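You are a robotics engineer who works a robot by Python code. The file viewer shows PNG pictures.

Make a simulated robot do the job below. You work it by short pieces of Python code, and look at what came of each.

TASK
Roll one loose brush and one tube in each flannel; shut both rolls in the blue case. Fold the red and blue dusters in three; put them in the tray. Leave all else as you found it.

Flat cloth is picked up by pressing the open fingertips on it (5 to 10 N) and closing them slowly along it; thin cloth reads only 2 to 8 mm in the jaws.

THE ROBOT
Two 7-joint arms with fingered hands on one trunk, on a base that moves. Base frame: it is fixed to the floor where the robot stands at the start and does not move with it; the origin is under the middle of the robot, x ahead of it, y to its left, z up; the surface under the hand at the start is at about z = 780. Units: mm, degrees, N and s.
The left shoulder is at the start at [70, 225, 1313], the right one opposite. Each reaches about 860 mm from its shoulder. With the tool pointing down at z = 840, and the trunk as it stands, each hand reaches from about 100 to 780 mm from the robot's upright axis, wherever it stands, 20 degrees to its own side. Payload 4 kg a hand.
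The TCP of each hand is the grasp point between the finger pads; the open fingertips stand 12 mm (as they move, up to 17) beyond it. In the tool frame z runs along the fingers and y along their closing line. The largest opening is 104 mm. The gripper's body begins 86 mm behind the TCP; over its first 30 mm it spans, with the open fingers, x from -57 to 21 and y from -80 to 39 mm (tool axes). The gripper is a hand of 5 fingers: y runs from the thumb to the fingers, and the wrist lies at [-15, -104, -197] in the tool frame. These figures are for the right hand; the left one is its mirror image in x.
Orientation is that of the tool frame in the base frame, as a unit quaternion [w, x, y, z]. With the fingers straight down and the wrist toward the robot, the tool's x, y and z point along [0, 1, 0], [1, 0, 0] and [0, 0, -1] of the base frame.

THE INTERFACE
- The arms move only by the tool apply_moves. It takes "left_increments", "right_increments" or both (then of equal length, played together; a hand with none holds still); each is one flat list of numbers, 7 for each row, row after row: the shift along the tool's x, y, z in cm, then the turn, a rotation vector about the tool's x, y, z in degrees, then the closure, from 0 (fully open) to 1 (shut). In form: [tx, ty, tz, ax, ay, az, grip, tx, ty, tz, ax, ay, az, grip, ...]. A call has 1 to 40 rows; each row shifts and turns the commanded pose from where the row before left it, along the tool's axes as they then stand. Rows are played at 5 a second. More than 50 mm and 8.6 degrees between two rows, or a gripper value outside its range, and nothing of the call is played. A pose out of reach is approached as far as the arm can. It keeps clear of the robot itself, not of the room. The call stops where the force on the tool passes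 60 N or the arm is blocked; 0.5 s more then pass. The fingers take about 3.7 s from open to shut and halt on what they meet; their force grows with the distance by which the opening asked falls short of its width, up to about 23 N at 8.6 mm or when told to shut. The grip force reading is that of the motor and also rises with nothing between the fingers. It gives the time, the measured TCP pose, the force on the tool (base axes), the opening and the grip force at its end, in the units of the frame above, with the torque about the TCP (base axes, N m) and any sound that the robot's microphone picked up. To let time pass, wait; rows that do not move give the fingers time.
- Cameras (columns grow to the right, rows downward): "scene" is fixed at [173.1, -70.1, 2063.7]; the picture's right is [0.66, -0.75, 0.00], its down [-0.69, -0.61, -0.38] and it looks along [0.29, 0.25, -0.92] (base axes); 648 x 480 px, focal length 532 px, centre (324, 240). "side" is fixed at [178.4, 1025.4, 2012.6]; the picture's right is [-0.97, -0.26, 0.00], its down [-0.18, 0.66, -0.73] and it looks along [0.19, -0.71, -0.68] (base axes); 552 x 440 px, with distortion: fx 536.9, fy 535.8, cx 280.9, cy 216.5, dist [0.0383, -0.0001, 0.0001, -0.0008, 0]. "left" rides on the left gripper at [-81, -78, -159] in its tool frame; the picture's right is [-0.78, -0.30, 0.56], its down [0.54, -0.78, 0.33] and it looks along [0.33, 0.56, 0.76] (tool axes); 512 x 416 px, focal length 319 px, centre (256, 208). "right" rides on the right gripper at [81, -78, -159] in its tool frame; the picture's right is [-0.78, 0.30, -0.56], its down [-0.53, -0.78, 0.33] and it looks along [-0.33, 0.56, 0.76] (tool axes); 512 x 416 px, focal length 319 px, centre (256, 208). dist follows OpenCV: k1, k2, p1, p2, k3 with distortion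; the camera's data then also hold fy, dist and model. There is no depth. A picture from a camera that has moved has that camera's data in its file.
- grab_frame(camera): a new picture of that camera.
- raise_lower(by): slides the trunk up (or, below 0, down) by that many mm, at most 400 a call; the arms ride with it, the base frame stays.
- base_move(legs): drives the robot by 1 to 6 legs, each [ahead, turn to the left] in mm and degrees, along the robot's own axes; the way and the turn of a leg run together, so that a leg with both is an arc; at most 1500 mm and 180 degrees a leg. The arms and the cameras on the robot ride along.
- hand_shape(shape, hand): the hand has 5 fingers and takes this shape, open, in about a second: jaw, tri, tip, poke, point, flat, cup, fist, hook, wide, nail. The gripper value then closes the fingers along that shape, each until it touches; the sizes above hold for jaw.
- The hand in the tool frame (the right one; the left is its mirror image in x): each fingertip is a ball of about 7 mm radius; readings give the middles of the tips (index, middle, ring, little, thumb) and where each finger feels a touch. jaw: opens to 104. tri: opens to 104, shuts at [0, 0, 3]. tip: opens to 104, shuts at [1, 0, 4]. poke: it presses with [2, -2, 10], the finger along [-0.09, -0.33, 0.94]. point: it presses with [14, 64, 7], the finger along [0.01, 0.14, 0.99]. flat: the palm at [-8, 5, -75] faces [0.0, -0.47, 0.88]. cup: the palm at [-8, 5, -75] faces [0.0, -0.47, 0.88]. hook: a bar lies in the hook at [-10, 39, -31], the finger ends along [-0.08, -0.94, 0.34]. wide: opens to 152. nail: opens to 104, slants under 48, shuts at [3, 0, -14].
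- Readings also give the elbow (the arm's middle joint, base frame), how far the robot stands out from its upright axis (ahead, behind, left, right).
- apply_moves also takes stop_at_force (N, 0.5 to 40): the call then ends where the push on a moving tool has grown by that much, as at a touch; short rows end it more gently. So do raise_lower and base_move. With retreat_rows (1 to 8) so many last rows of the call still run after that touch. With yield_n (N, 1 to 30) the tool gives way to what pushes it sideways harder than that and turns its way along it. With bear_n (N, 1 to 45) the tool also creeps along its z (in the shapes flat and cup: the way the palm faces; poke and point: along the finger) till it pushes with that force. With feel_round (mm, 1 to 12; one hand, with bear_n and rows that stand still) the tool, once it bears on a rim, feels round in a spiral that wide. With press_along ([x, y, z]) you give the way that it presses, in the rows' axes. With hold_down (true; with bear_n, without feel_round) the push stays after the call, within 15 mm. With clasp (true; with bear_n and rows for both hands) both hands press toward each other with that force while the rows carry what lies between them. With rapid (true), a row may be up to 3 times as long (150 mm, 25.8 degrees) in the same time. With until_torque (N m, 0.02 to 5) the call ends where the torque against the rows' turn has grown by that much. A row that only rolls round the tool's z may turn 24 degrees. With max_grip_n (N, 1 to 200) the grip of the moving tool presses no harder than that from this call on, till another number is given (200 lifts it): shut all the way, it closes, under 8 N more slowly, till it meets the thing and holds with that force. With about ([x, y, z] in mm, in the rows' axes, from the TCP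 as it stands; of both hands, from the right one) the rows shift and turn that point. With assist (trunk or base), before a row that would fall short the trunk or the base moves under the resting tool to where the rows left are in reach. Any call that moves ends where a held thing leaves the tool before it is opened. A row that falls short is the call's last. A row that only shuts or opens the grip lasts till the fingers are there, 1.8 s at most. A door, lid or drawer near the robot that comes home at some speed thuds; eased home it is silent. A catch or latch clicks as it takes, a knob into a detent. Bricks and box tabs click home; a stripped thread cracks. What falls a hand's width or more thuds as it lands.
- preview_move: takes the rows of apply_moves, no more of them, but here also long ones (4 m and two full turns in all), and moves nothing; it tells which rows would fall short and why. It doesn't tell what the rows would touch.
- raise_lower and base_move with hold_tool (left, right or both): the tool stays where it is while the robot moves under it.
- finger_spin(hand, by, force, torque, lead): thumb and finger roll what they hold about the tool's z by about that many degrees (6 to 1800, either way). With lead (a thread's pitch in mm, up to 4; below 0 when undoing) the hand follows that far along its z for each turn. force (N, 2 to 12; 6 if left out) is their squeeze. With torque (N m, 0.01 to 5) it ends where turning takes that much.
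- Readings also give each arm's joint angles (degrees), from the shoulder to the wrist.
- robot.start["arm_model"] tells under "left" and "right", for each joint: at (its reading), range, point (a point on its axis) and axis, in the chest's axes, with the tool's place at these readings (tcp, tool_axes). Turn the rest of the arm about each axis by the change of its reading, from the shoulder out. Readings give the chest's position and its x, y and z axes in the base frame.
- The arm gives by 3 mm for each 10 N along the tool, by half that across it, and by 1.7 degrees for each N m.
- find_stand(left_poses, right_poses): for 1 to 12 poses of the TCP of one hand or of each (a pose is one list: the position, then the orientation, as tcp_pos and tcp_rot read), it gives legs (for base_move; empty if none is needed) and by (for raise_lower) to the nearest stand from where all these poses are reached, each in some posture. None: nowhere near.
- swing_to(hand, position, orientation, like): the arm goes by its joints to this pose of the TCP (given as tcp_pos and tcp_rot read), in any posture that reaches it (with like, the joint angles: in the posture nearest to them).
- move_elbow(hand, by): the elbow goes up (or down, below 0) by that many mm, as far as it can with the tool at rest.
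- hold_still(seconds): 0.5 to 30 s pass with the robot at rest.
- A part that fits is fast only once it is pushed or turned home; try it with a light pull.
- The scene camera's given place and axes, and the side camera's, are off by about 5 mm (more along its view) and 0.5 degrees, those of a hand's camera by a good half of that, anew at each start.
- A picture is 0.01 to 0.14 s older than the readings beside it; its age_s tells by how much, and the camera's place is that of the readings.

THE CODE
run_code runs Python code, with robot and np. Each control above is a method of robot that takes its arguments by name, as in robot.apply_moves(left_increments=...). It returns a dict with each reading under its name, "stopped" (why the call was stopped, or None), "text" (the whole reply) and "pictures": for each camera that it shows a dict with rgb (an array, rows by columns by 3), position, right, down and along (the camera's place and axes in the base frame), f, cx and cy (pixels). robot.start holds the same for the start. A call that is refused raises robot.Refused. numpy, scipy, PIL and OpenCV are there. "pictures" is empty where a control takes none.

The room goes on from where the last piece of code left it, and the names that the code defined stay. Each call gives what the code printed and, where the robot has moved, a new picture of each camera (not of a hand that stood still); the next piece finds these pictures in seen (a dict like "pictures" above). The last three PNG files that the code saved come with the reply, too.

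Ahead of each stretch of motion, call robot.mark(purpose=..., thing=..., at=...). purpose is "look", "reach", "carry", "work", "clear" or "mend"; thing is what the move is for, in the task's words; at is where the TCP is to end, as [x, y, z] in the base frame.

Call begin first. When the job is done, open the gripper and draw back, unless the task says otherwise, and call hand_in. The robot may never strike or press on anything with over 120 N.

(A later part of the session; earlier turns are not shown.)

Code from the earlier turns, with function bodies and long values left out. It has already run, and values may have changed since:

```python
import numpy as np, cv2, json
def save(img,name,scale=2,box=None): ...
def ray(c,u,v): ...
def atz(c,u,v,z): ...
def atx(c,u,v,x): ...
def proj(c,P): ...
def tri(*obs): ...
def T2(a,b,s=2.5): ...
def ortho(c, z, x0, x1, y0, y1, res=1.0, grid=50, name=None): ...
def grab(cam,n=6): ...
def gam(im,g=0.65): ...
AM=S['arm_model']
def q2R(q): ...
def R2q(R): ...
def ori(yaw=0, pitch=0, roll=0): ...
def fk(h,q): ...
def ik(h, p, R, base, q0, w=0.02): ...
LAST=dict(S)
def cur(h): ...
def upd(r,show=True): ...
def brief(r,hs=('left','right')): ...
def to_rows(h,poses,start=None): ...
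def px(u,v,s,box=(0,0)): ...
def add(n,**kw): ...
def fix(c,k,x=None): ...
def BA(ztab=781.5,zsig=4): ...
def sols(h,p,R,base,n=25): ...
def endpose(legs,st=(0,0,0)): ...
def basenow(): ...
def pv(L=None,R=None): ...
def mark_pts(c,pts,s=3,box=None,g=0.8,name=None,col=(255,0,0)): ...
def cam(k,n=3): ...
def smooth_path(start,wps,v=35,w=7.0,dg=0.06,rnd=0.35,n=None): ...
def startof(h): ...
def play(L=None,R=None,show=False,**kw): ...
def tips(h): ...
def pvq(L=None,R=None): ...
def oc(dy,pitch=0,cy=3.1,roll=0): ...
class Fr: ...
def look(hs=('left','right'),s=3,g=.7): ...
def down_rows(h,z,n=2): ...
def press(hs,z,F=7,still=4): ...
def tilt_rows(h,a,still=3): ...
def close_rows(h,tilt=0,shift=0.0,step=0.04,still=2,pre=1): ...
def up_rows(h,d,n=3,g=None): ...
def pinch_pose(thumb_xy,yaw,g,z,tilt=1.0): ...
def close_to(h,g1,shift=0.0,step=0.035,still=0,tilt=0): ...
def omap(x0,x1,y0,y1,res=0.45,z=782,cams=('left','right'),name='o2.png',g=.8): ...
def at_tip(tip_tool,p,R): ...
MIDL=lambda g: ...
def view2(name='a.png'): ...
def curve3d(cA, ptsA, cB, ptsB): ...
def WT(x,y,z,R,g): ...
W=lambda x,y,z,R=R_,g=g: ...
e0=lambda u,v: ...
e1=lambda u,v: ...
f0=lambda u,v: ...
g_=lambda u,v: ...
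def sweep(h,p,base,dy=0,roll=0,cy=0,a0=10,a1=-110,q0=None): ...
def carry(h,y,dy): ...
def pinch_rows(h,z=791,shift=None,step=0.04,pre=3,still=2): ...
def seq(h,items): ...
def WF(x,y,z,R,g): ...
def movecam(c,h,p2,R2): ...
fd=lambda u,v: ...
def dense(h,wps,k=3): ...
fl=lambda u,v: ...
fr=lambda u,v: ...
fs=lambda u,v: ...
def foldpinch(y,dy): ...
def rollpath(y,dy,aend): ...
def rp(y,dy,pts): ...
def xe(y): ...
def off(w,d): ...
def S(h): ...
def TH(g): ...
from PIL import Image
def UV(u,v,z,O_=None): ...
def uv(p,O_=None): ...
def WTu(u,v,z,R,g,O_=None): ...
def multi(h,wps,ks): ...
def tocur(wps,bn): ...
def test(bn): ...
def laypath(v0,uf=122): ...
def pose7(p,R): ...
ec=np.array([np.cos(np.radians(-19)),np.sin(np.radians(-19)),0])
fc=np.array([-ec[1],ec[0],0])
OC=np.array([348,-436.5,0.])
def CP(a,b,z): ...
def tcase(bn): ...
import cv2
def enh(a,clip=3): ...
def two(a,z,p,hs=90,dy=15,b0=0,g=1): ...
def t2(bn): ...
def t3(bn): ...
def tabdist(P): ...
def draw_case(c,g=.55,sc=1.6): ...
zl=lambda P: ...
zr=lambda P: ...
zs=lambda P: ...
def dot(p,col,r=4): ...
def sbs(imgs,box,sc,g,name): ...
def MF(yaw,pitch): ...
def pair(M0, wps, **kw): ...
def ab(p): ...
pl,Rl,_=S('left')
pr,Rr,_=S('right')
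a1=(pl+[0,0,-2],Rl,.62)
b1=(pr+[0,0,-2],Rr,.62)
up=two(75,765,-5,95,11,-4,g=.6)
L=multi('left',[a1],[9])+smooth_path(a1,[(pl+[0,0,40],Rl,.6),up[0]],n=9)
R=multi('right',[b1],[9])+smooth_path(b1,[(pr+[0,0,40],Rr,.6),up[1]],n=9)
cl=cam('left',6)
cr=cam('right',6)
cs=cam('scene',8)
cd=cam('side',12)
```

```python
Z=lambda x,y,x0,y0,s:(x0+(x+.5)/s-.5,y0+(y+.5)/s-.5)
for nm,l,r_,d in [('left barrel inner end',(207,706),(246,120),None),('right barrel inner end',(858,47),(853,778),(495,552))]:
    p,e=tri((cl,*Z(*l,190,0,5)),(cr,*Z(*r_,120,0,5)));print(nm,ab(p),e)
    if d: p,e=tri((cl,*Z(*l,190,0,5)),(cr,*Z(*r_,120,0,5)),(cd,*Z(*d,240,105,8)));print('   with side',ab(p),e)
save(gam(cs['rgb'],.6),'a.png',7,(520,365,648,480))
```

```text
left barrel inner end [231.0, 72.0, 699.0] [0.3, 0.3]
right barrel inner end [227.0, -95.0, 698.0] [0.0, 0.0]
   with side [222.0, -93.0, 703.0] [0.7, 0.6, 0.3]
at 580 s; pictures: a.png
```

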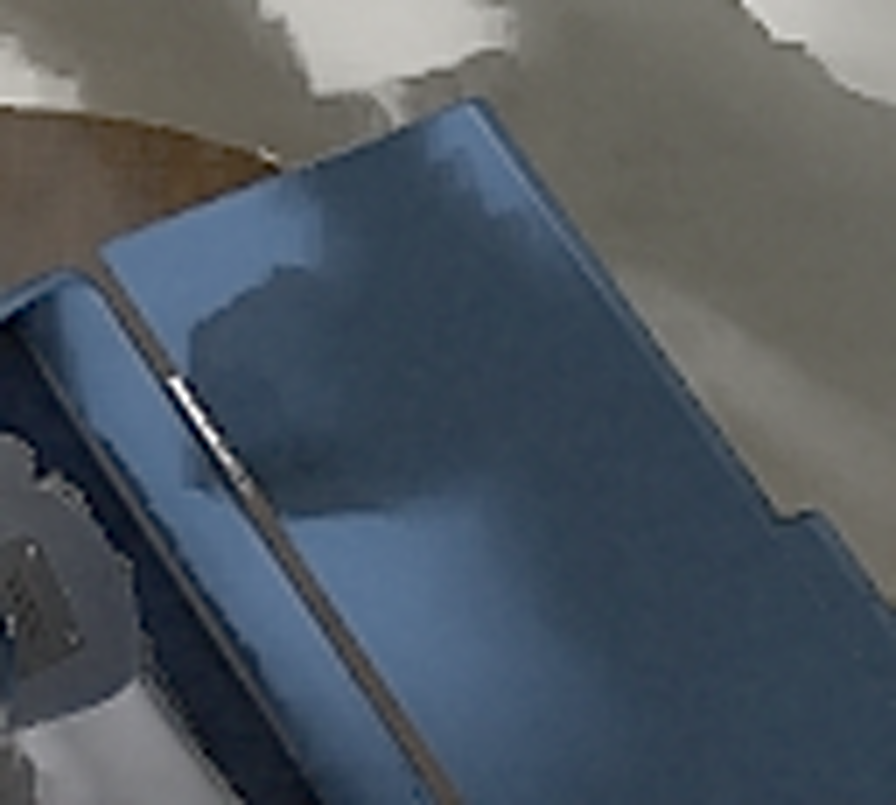

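```python
zS=lambda x,y:Z(x,y,520,365,7);zD=lambda x,y:Z(x,y,240,105,8)
p,e=tri((cl,*Z(207,706,190,0,5)),(cr,*Z(246,120,120,0,5)),(cs,*zS(248,492)));print('left barrel',ab(p),e)
for nm,s,d in [('top left corner',(474,100),(96,420)),('tab left tip',(815,512),(270,241)),('tab left root',(783,520),(274,274)),('lid bottom left',(100,250),(190,805))]:
    p,e=tri((cs,*zS(*s)),(cd,*zD(*d)));print(nm,ab(p),np.round(p),e)
print('front-right rim corner',ab(tri((cr,(1205-819)/1.6,668/1.6),(cd,*zD(955,618)))[0]))
```

```text
left barrel [221.0, 69.0, 708.0] [1.3, 1.2, 0.4]
top left corner [271.0, 156.0, 916.0] [ 655. -377.  916.] [0.8, 0.8]
tab left tip [273.0, 23.0, 931.0] [ 613. -504.  931.] [0.7, 0.7]
tab left root [272.0, 21.0, 913.0] [ 612. -505.  913.] [0.5, 0.5]
lid bottom left [225.0, 158.0, 719.0] [ 612. -361.  719.] [2.5, 2.5]
front-right rim corner [11.0, -177.0, 700.0]
at 580 s; pictures: none, as the robot has not moved
```

```python
HA,HZ=221.5,706.
def lidwp(th,rho,pitch,g,b=-22,cy=-13,off=9.5):
    t=np.radians(th);d=np.array([-np.cos(t),np.sin(t)]);n=np.array([np.sin(t),np.cos(t)])   # n: outer normal (a,z)
    a,z=np.array([HA,HZ])+rho*d-off*n
    p=CP(a,b,z);return WT(p[0],p[1],p[2],oc(0,pitch,cy),g)
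ths=np.linspace(103,0,30)
def sched(th): return dict(rho=np.interp(th,[0,8,20,60,103],[227,225,219,213,209]),pitch=np.interp(th,[0,30,60,103],[58,47,28,2]),g=.865)
arc=[lidwp(t,**sched(t),off=np.interp(t,[0,80,103],[9.5,9.5,12])) for t in ths]
pre=lidwp(103,255,2,.55,off=28);cage0=lidwp(103,211,2,.7,off=20)
via=(CP(150,-70,900),oc(6,0,-17),.55)
Rp=smooth_path(S('right'),[via,(pre[0]-25*ec,pre[1],pre[2]),pre],v=30,rnd=.5)
rest=(np.array([300,-20,950.]),oc(-10,25,0),.6)
Lp=smooth_path(S('left'),[(CP(60,110,870),oc(-11,5,-17),.6),rest],n=len(Rp),rnd=.6)
print(len(Rp),np.round(pre[0]),ab(pre[0]),ab(arc[0][0]),ab(arc[-1][0]))
pvq(Lp,Rp)
pvq([rest],[pre,cage0]+arc)
q=np.array(LAST['right_joint angles'])
for w in [pre]+arc[::4]+[arc[-1]]:
    q,e,pts=ik('right',w[0],w[1],basenow(),q);print(np.round(q),round(e,1),np.round(pts[3]),np.round(pts[5]))
print(AM['right']['range'])
```

```text
13 [ 609. -546.  964.] [283.0, -19.0, 964.0] [272.0, -20.0, 915.0] [0.0, -21.0, 711.0]
PREVIEW 13 left hand would fall short: row 9, 10, 11, 12, 13 (row 9: joint 4 at its end (1 is at the shoulder); short by 7.0 mm and 0.0 degrees; the last pose is in reach with the trunk moved by 50.0 mm; with assist the robot looks for a place from which the rows are in reach)
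PREVIEW 32 left hand would fall short: row 1, 2, 3, 4, 5, 6, 7, 8, 9, 10, 11, 12, 13, 14, 15, 16, 17, 18, 19, 20, 21, 22, 23, 24, 25, 26, 27, 28, 29, 30, 31, 32 (row 1: joint 4 at its end (1 is at the shoulder); short by 106.0 mm and 9.0 degrees; the last pose is in reach with the trunk moved by 50.0 mm; with assist the robot looks for a place from which the rows are in reach)
[ 70.  14. -71.  59.  40. -62.  44.] 0.0 [ 208. -649. 1157.] [ 497. -536. 1158.]
[ 66.  15. -72.  59.  37. -58.  47.] 0.0 [ 199. -648. 1133.] [ 486. -534. 1109.]
[ 59.  24. -72.  82.  21. -62.  61.] 0.0 [ 156. -687. 1106.] [ 411. -511. 1096.]
[ 51.  29. -73.  98.   4. -66.  72.] 0.0 [ 116. -705. 1077.] [ 339. -489. 1067.]
[ 42.  32. -76. 106. -16. -68.  82.] 0.0 [  76. -708. 1048.] [ 272. -468. 1021.]
[ 34.  33. -81. 106. -38. -69.  93.] 0.0 [  41. -702. 1022.] [ 213. -450.  961.]
[ 27.  31. -88.  99. -58. -73. 107.] 0.0 [  20. -685. 1001.] [ 168. -436.  888.]
[ 24.  26. -92.  86. -70. -77. 119.] 0.0 [  12. -658.  982.] [ 139. -427.  818.]
[ 20.  19. -96.  67. -77. -82. 132.] 0.0 [  12. -615.  962.] [ 123. -422.  745.]
[ 20.  16. -96.  60. -79. -83. 136.] 0.0 [  14. -600.  957.] [ 121. -421.  726.]
[[-66.0, 170.0], [-23.0, 147.0], [-147.0, 147.0], [2.0, 144.0], [-164.0, 164.0], [-115.0, 115.0], [-172.0, 172.0]]
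at 580 s; pictures: scene, side
```

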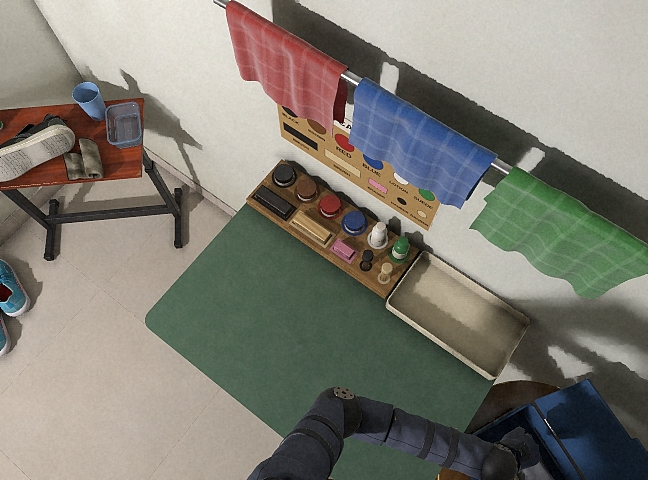

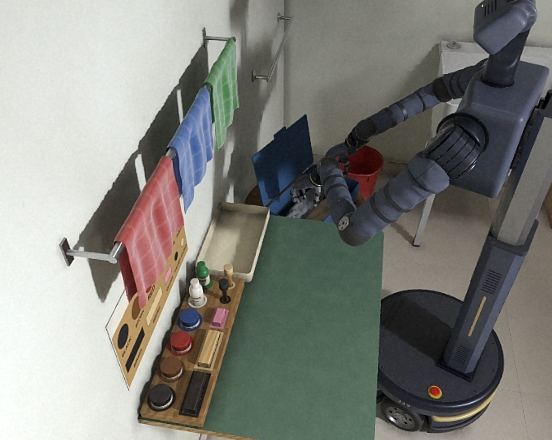

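```python
rest=(np.array([410,-70,900.]),oc(-10,15,-8),.6)
Lp=smooth_path(S('left'),[(CP(60,110,865),oc(-11,5,-17),.6),rest],n=len(Rp),rnd=.6)
if pvq(Lp,Rp):
    robot.mark(purpose='reach',thing='lid of the blue case',at=[float(x) for x in arc[0][0]])
    r=play(Lp,Rp)
    cr=cam('right',4);cd=cam('side',8)
    im=cv2.resize(gam(cr['rgb'],.6),None,fx=2,fy=2,interpolation=cv2.INTER_CUBIC)
    for p in [CP(273,22,931),CP(273,-50,931),CP(271,22,915),CP(271,-50,915),CP(271,156,916),CP(271,-181,916)]:
        q=proj(cr,np.array([p]))[0];cv2.circle(im,(int(q[0]*2+1),int(q[1]*2+1)),3,(255,255,0),-1)
    Image.fromarray(im).save('a.png');save(gam(cd['rgb'],.6),'c.png',8,(240,85,370,205))
```

```text
PREVIEW 13 every row is in reach
t 583.4 stopped None
  left [409.4, -70.2, 899.2] F [1.6, 1.0, -1.5] gap 39.4 gf 0.1 q [-5.5, 82.3, -38.7, 132.8, -8.6, -47.9, 87.0]
  right [609.6, -545.9, 962.3] F [-1.0, 0.6, -0.6] gap 44.9 gf 0.0 q [70.4, 13.9, -71.4, 58.1, 41.3, -61.0, 43.8]
   err left [-0.6 -0.2 -0.8] 0.1
   err right [ 0.4  0.3 -2. ] 0.4
    ["left joints allow a turn about the tool's z of: [30.0, -80.0]", "right joints allow a turn about the tool's z of: [60.0, -60.0]"]
at 583 s; pictures: scene, right, left, side, a.png, c.png
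```

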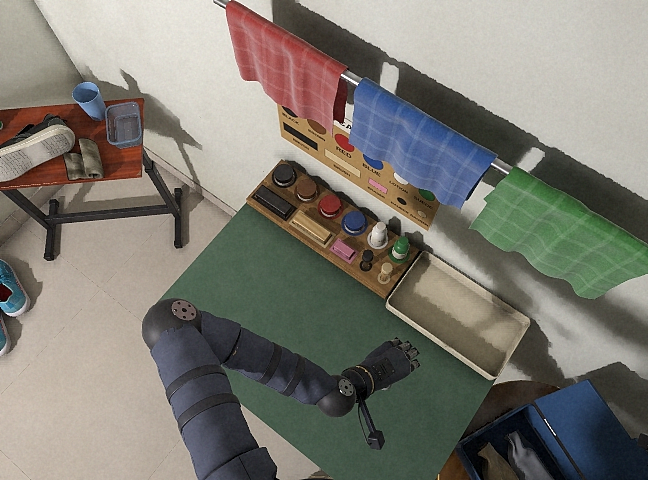

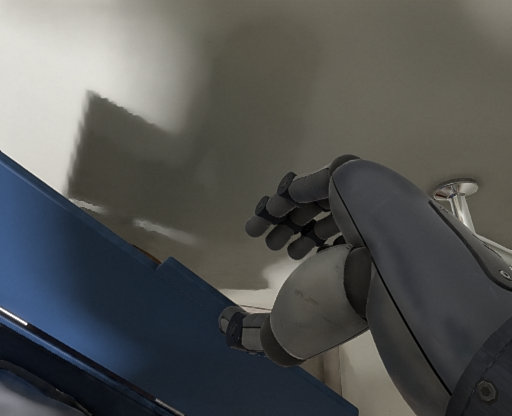

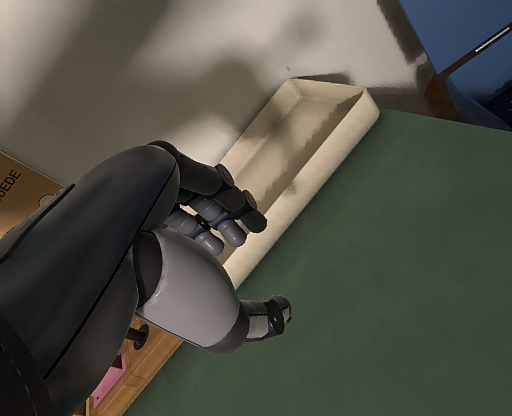

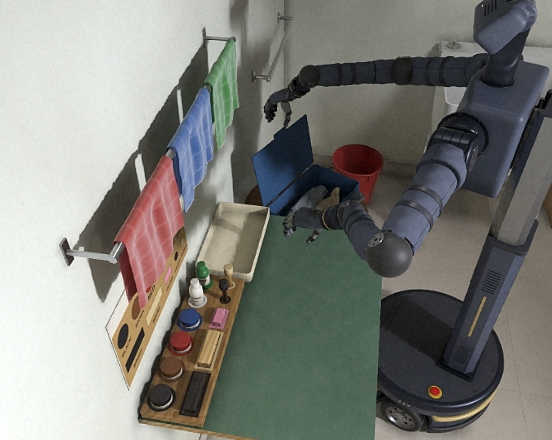

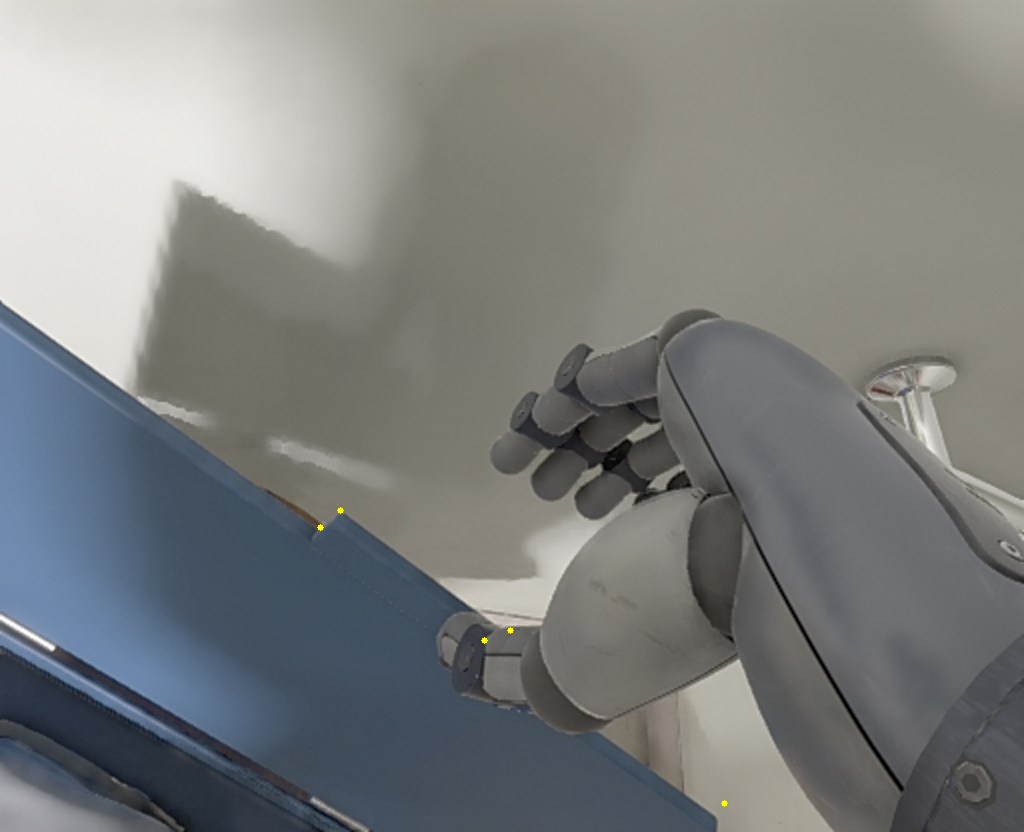

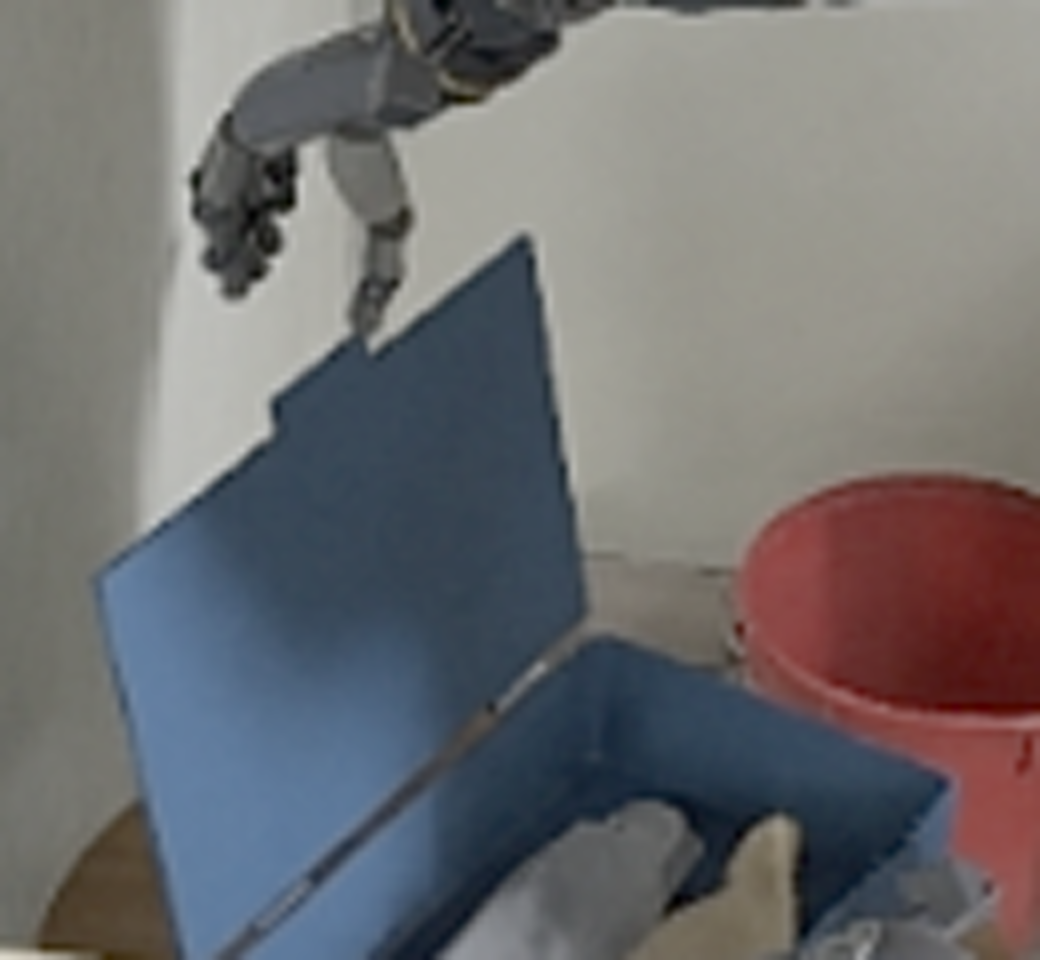

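```python
def lw(t): return lidwp(t,np.interp(t,[0,8,20,60,102.2],[227,225,219,213,209]),np.interp(t,[0,30,60,102.2],[58,47,28,2]),.85,off=np.interp(t,[0,80,102.2],[10.3,10.3,13]))
cage0=lidwp(102.2,211,2,.7,off=21)
Rp=smooth_path(S('right'),[cage0],n=6)+smooth_path(cage0,[lw(102.2)],n=3)
Rp+=smooth_path(lw(102.2),[lw(t) for t in np.linspace(98,50,9)],n=18,rnd=.1)
if pvq(None,Rp):
    robot.mark(purpose='work',thing='lid of the blue case',at=[float(x) for x in lw(0)[0]])
    r=play(None,Rp)
    cd=cam('side',8);save(gam(cd['rgb'],.6),'c.png',8,(240,105,370,225))
    save(gam(cam('right',3)['rgb'],.6),'a.png',2)
```

```text
PREVIEW 27 every row is in reach
t 589.9 stopped None
  right [423.9, -483.5, 873.1] F [0.1, -0.8, 2.0] gap 14.2 gf 0.0 q [38.0, 32.4, -83.0, 106.6, -30.9, -70.1, 91.8]
   err right [ 0.1  1.1 -1.5] 0.2
    ['right_touch: [-, -, -, -, [-1.2, -8.9, 2.2]]', "right joints allow a turn about the tool's z of: [110.0, -110.0]"]
at 590 s; pictures: scene, right, side, c.png, a.png
```

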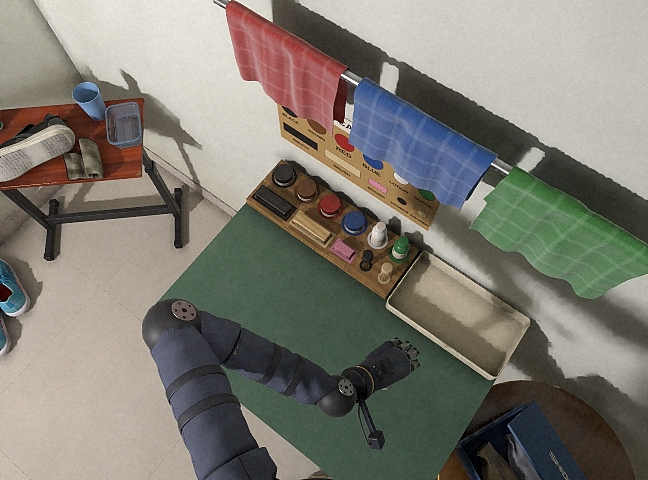

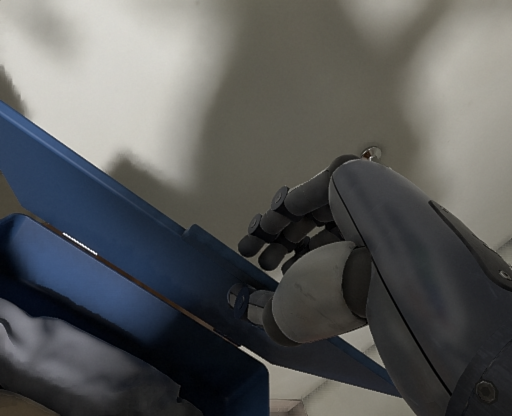

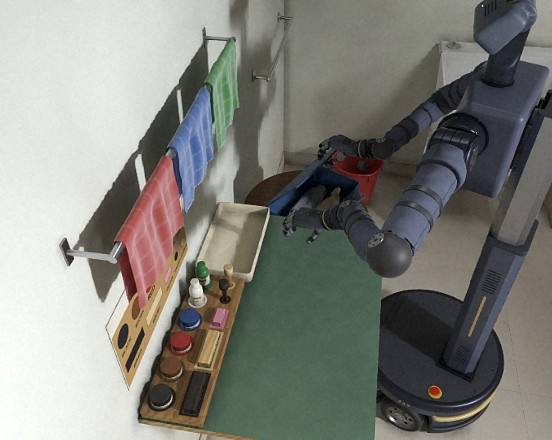

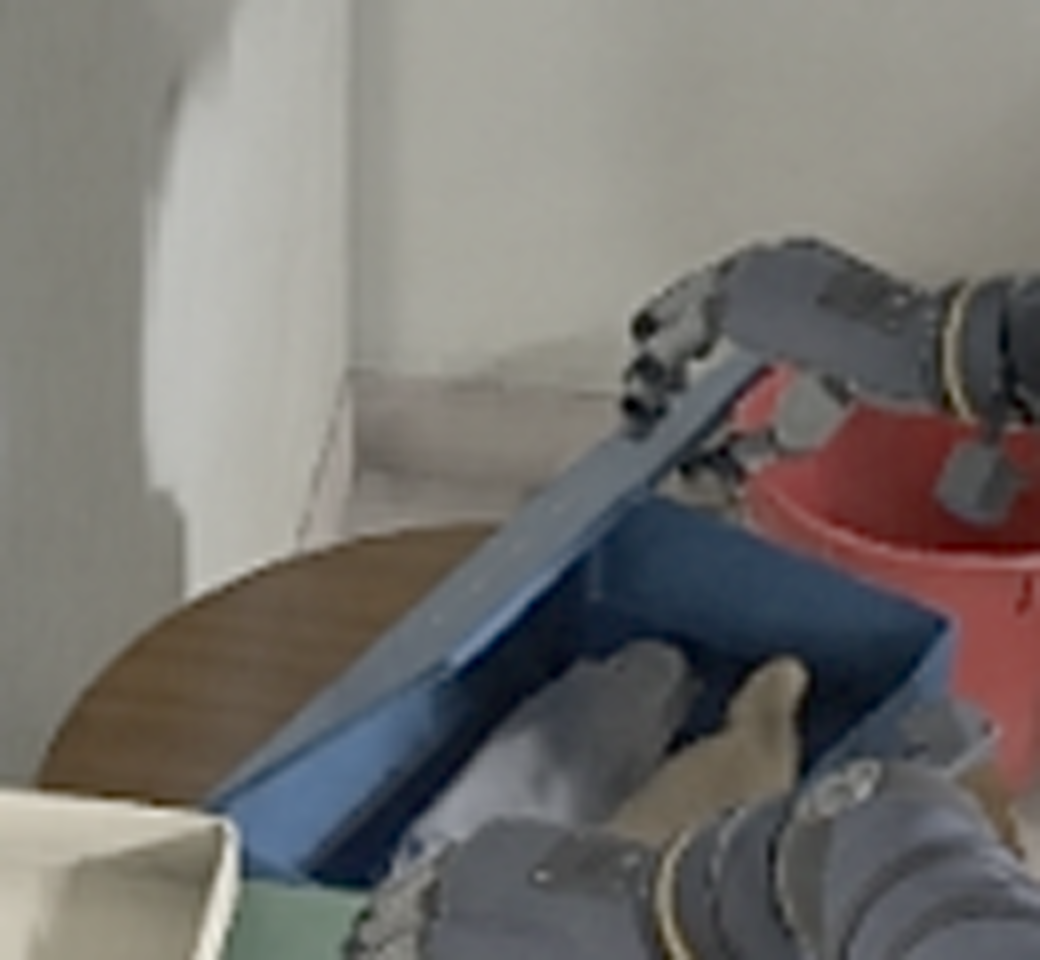

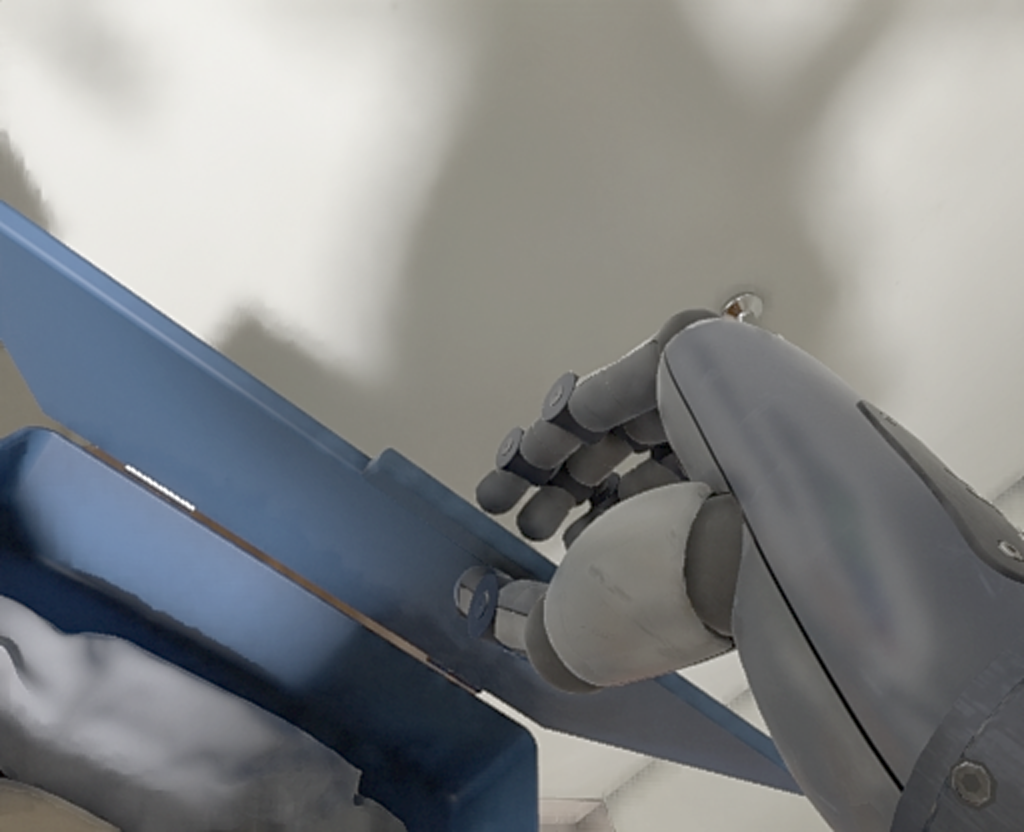

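```python
cr=cam('right',2)
def atb(c,u,v,b):
    o,d=ray(c,u,v);t=(b-(o-OC)@fc)/(d@fc);return o+t*d
def pol(p):
    a,b,z=(np.array(p)-OC)@ec,(np.array(p)-OC)@fc,p[2];return np.round([np.hypot(a-HA,z-HZ),np.degrees(np.arctan2(z-HZ,HA-a)),b],1)
for b_ in (19,22,25): print(b_,'tip top',pol(atb(cr,387/2,449/2,b_)),'tip under',pol(atb(cr,378/2,462/2,b_)),'root',pol(atb(cr,365/2,474/2,b_)))
print([pol(t) for t in tips('right')])
```

```text
19 tip top [178.4  56.8  19. ] tip under [176.5  55.1  19. ] root [163.6  54.9  19. ]
22 tip top [201.5  53.2  22. ] tip under [200.1  51.9  22. ] root [188.7  51.5  22. ]
25 tip top [225.2  50.4  25. ] tip under [224.2  49.3  25. ] root [214.3  48.9  25. ]
[array([210.4,  55.2, -12.6]), array([209.4,  55.2, -29.1]), array([212.2,  55.7, -45. ]), array([223.3,  56.5, -60.5]), array([213.6,  46.7, -20.5])]
at 590 s; pictures: none, as the robot has not moved
```

```python
Rp=smooth_path(S('right'),[lw(t) for t in np.linspace(45,6,10)],n=18,rnd=.1)
if pvq(None,Rp):
    robot.mark(purpose='work',thing='lid of the blue case',at=[float(x) for x in lw(0)[0]])
    r=play(None,Rp)
    cd=cam('side',8);save(gam(cd['rgb'],.6),'c.png',8,(240,135,400,235))
    save(gam(cam('right',3)['rgb'],.6),'a.png',2)
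```

```text
PREVIEW 18 every row is in reach
t 594.5 stopped None
  right [343.7, -457.0, 732.9] F [-0.5, 1.2, 1.4] gap 12.5 gf 0.0 q [20.8, 20.2, -94.9, 70.9, -76.5, -80.1, 129.5]
   err right [-0.2  0.6 -0.8] 0.4
    ['right_touch: [-, -, -, -, [-0.1, -11.4, -5.1]]', "right joints allow a turn about the tool's z of: [100.0, -310.0]"]
at 594 s; pictures: scene, right, side, c.png, a.png
```

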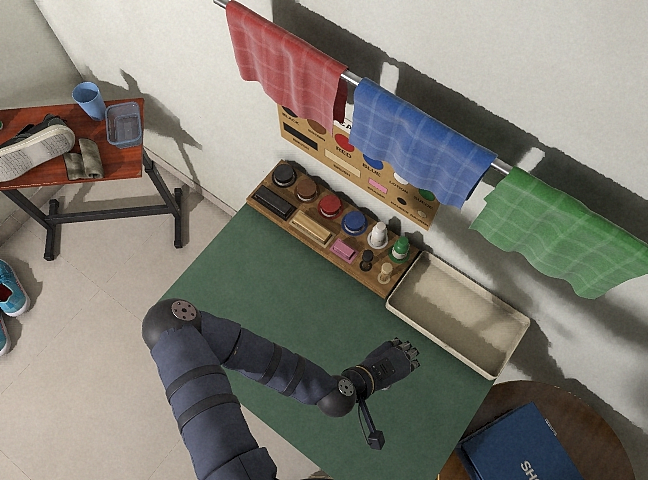

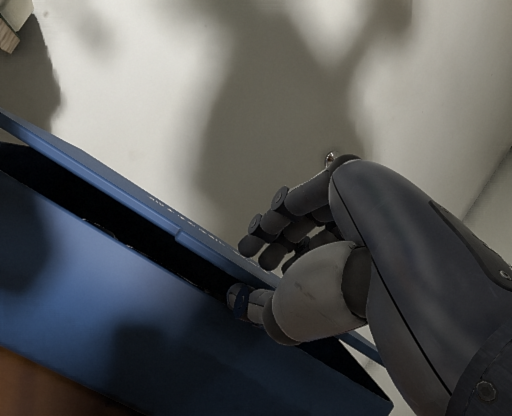

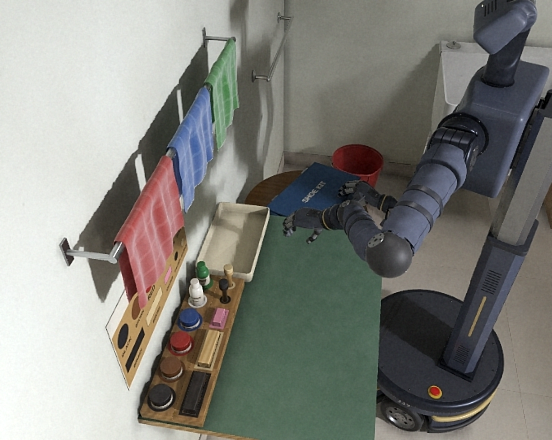

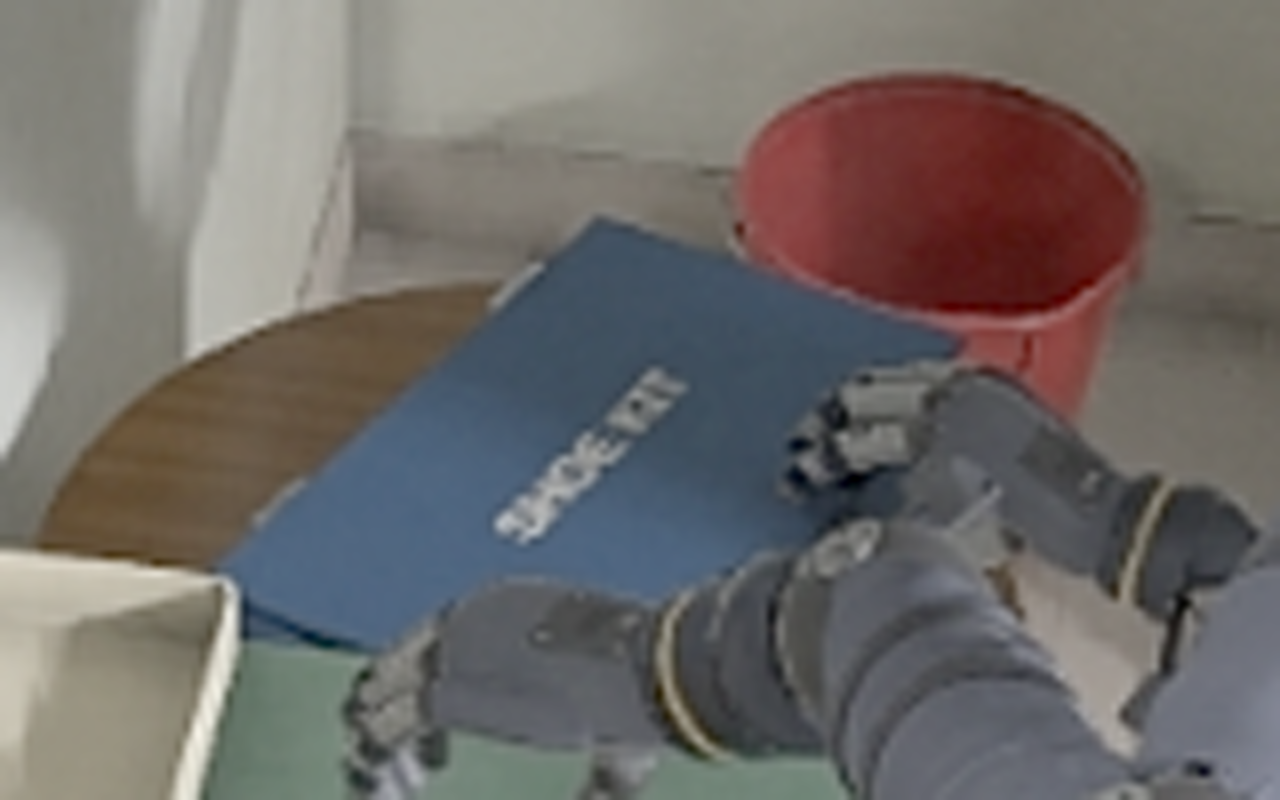

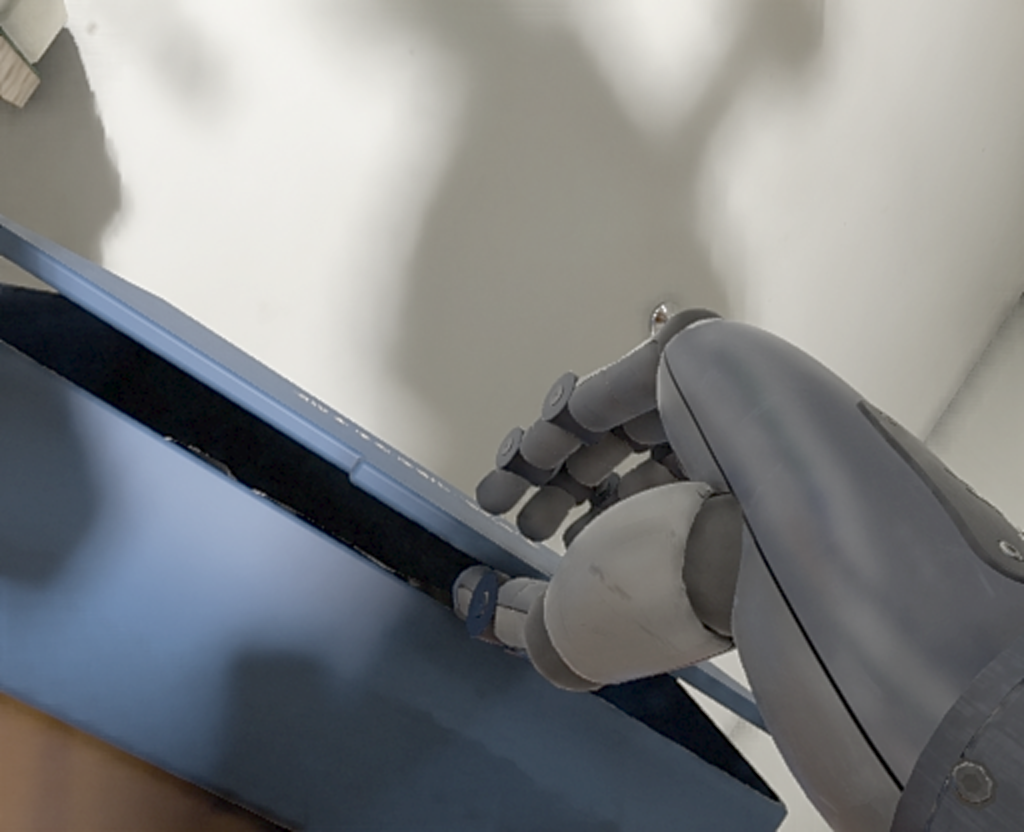

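```python
e1=lidwp(3,228,57,.82,off=10.3);e2=lidwp(0,229,58,.76,off=10.3);e3=lidwp(-1.8,230,58,.68,off=10.3)
Rp=multi('right',[e1,e2,e3],[5,5,4])
back=(e3[0]-48*ec+[0,0,4],e3[1],.65)
Rp+=smooth_path(e3,[back],n=6)
if pvq(None,Rp):
    robot.mark(purpose='work',thing='lid of the blue case',at=[float(x) for x in e3[0]])
    r=play(None,Rp[:14])
    robot.mark(purpose='clear',thing='lid of the blue case',at=[float(x) for x in back[0]])
    r=play(None,Rp[14:])
    cd=cam('side',8);save(gam(cd['rgb'],.6),'c.png',8,(240,135,400,235))
    save(gam(cam('right',3)['rgb'],.6),'a.png',2)
```

```text
PREVIEW 20 every row is in reach
t 598.2 stopped None
  right [343.2, -456.5, 709.7] F [-2.2, 1.0, 3.7] gap 30.7 gf 0.0 q [19.5, 15.7, -95.4, 60.0, -79.6, -81.5, 136.5]
   err right [-0.8  0.7 -0.9] 0.4
    ['right_touch: [-, [-11.1, 17.8, 8.2], -, -, -]', "right joints allow a turn about the tool's z of: [70.0, -310.0]"]
t 599.7 stopped None
  right [297.9, -441.0, 714.3] F [0.7, 0.1, 0.3] gap 33.1 gf 0.0 q [16.4, 17.7, -97.9, 65.8, -80.5, -86.6, 133.2]
   err right [-0.7  0.5 -0.3] 0.4
    ["right joints allow a turn about the tool's z of: [70.0, -310.0]"]
at 600 s; pictures: scene, right, side, c.png, a.png
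```

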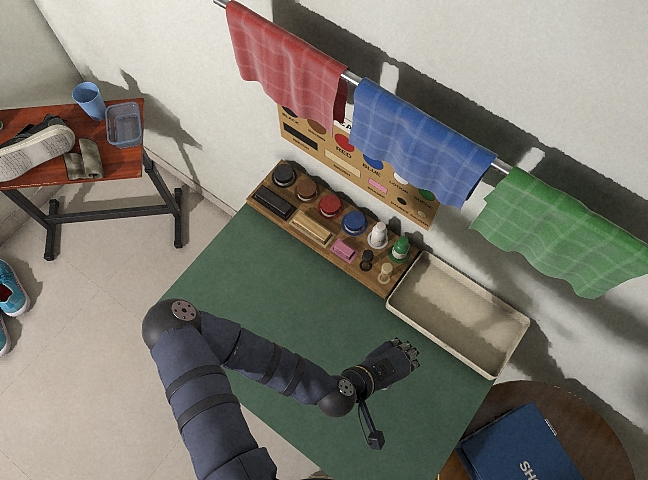

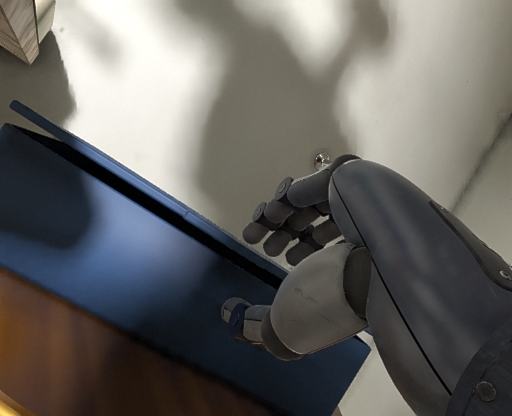

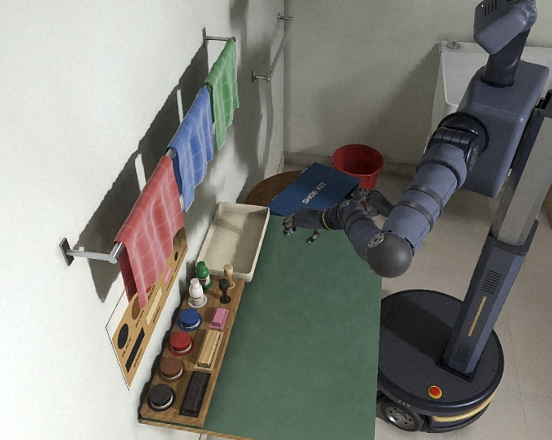

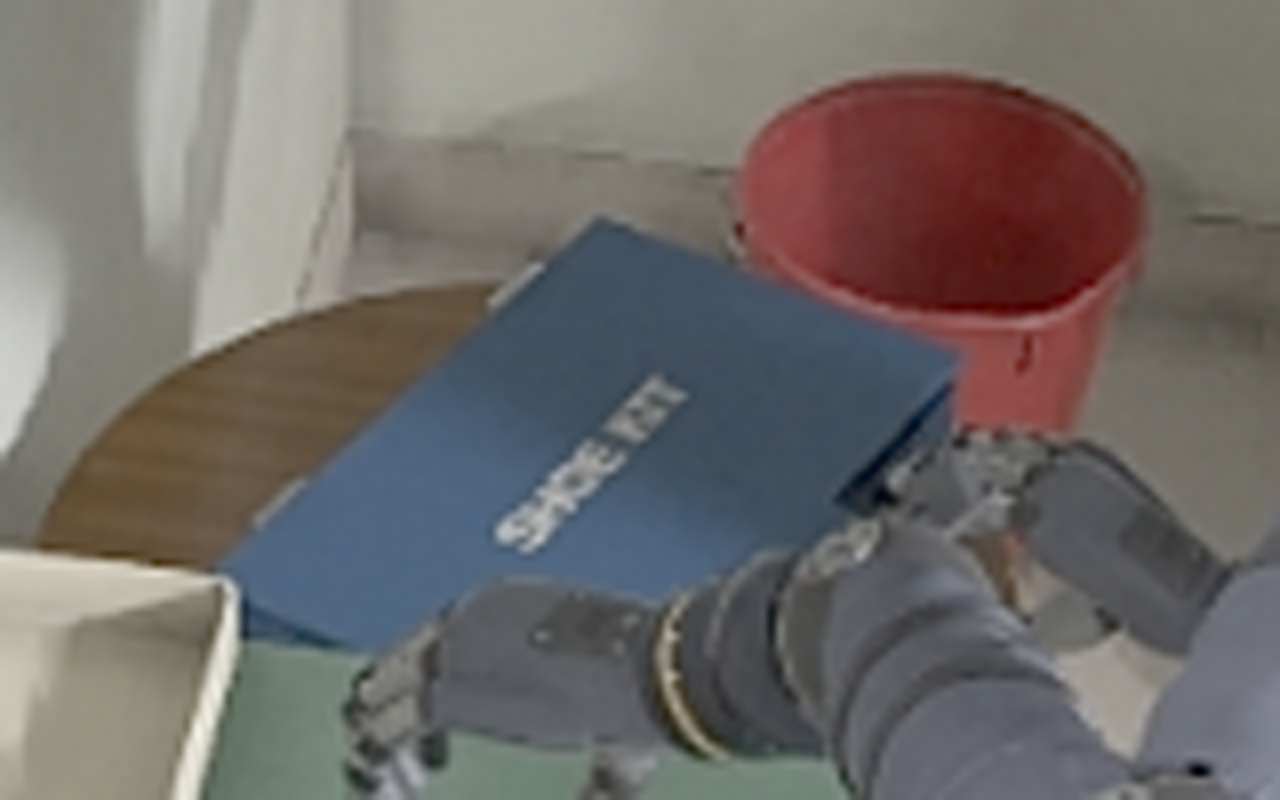

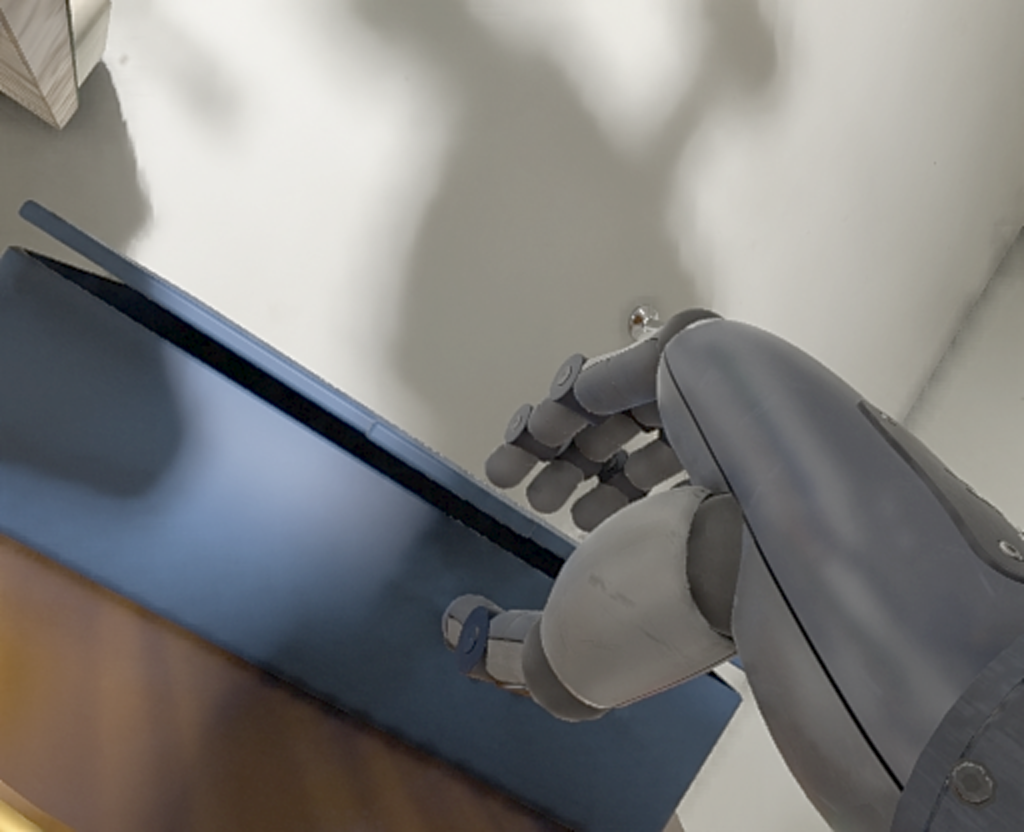

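```python
up1=(back[0]+[0,0,45],oc(0,42,-15),.8);over=(CP(24,-8,752),oc(0,5,-19),1);dn0=(CP(24,-8,737),oc(0,3,-19),1)
Rp=smooth_path(S('right'),[up1,over,dn0],v=20,rnd=.6)
if pvq(None,Rp):
    robot.mark(purpose='reach',thing='lid of the blue case',at=[float(x) for x in dn0[0]])
    r=play(None,Rp)
    dn=(CP(24,-8,711),dn0[1],1)
    robot.mark(purpose='work',thing='lid of the blue case',at=[float(x) for x in CP(24,-8,720)])
    r=play(None,multi('right',[dn],[13]),stop_at_force=28,show=True)
    save(gam(cam('right',3)['rgb'],.6),'a.png',2)
    cd=cam('side',8);save(gam(cd['rgb'],.6),'c.png',8,(240,135,400,235))
```

```text
PREVIEW 11 every row is in reach
t 602.4 stopped None
  right [368.0, -451.2, 736.2] F [-1.0, 0.2, 1.6] gap 0.0 gf 3.4 q [32.2, 23.5, -78.3, 92.5, -3.8, -69.6, 82.6]
   err right [-0.1  0.7 -0.8] 0.2
    ["right joints allow a turn about the tool's z of: [90.0, -80.0]"]
t: 605.5
left_tcp_pos: [407.5, -68.7, 899.6]
left_tcp_rot: [0.091, 0.802, 0.582, 0.095]
left_wrist_force: [0.6, 0.9, 0.6]
left_wrist_torque: [-0.13, 0.24, -0.3]
left_finger_gap: 39.4
left_gripper_force: 0.1
left_shape: jaw
left_fingertips: [[-6.5, 28.0, 3.7], [10.4, 26.7, 4.4], [27.8, 27.8, -0.7], [41.8, 29.3, -12.4], [0.2, -28.1, 2.2]]
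left_joint angles: [-5.4, 82.1, -38.8, 132.8, -8.5, -48.1, 86.7]
left_elbow: [160.0, 239.0, 1202.9]
right_tcp_pos: [371.0, -447.0, 722.8]
right_tcp_rot: [0.024, 0.813, 0.582, 0.022]
right_wrist_force: [-1.5, 0.3, 22.3]
right_wrist_torque: [0.07, -0.34, -0.06]
right_finger_gap: 0.0
right_gripper_force: 22.6
right_shape: jaw
right_fingertips: [[1.6, 1.4, 2.9], [-11.9, 2.3, 3.0], [-27.4, 2.8, 0.5], [-43.0, 6.8, -12.5], [-4.8, -0.2, 0.8]]
right_joint angles: [31.2, 22.2, -78.2, 89.1, -5.4, -66.6, 83.4]
right_elbow: [59.0, -651.0, 997.0]
right joints allow a turn about the tool's z of: [90.0, -80.0]
trunk travel left (down, up): [-757.0, 183.0]
robot x, y, heading: [-74.9, -268.8, -16.3]
stands out: [520.0, 270.0, 620.0, 400.0]
chest position: [-75.2, -264.1, 1262.3]
chest axes: [[0.959, -0.2835, 0.0025], [0.2835, 0.959, -0.001], [-0.0021, 0.0017, 1.0]]
heard: click
at 605 s; pictures: scene, right, side, a.png, c.png
```

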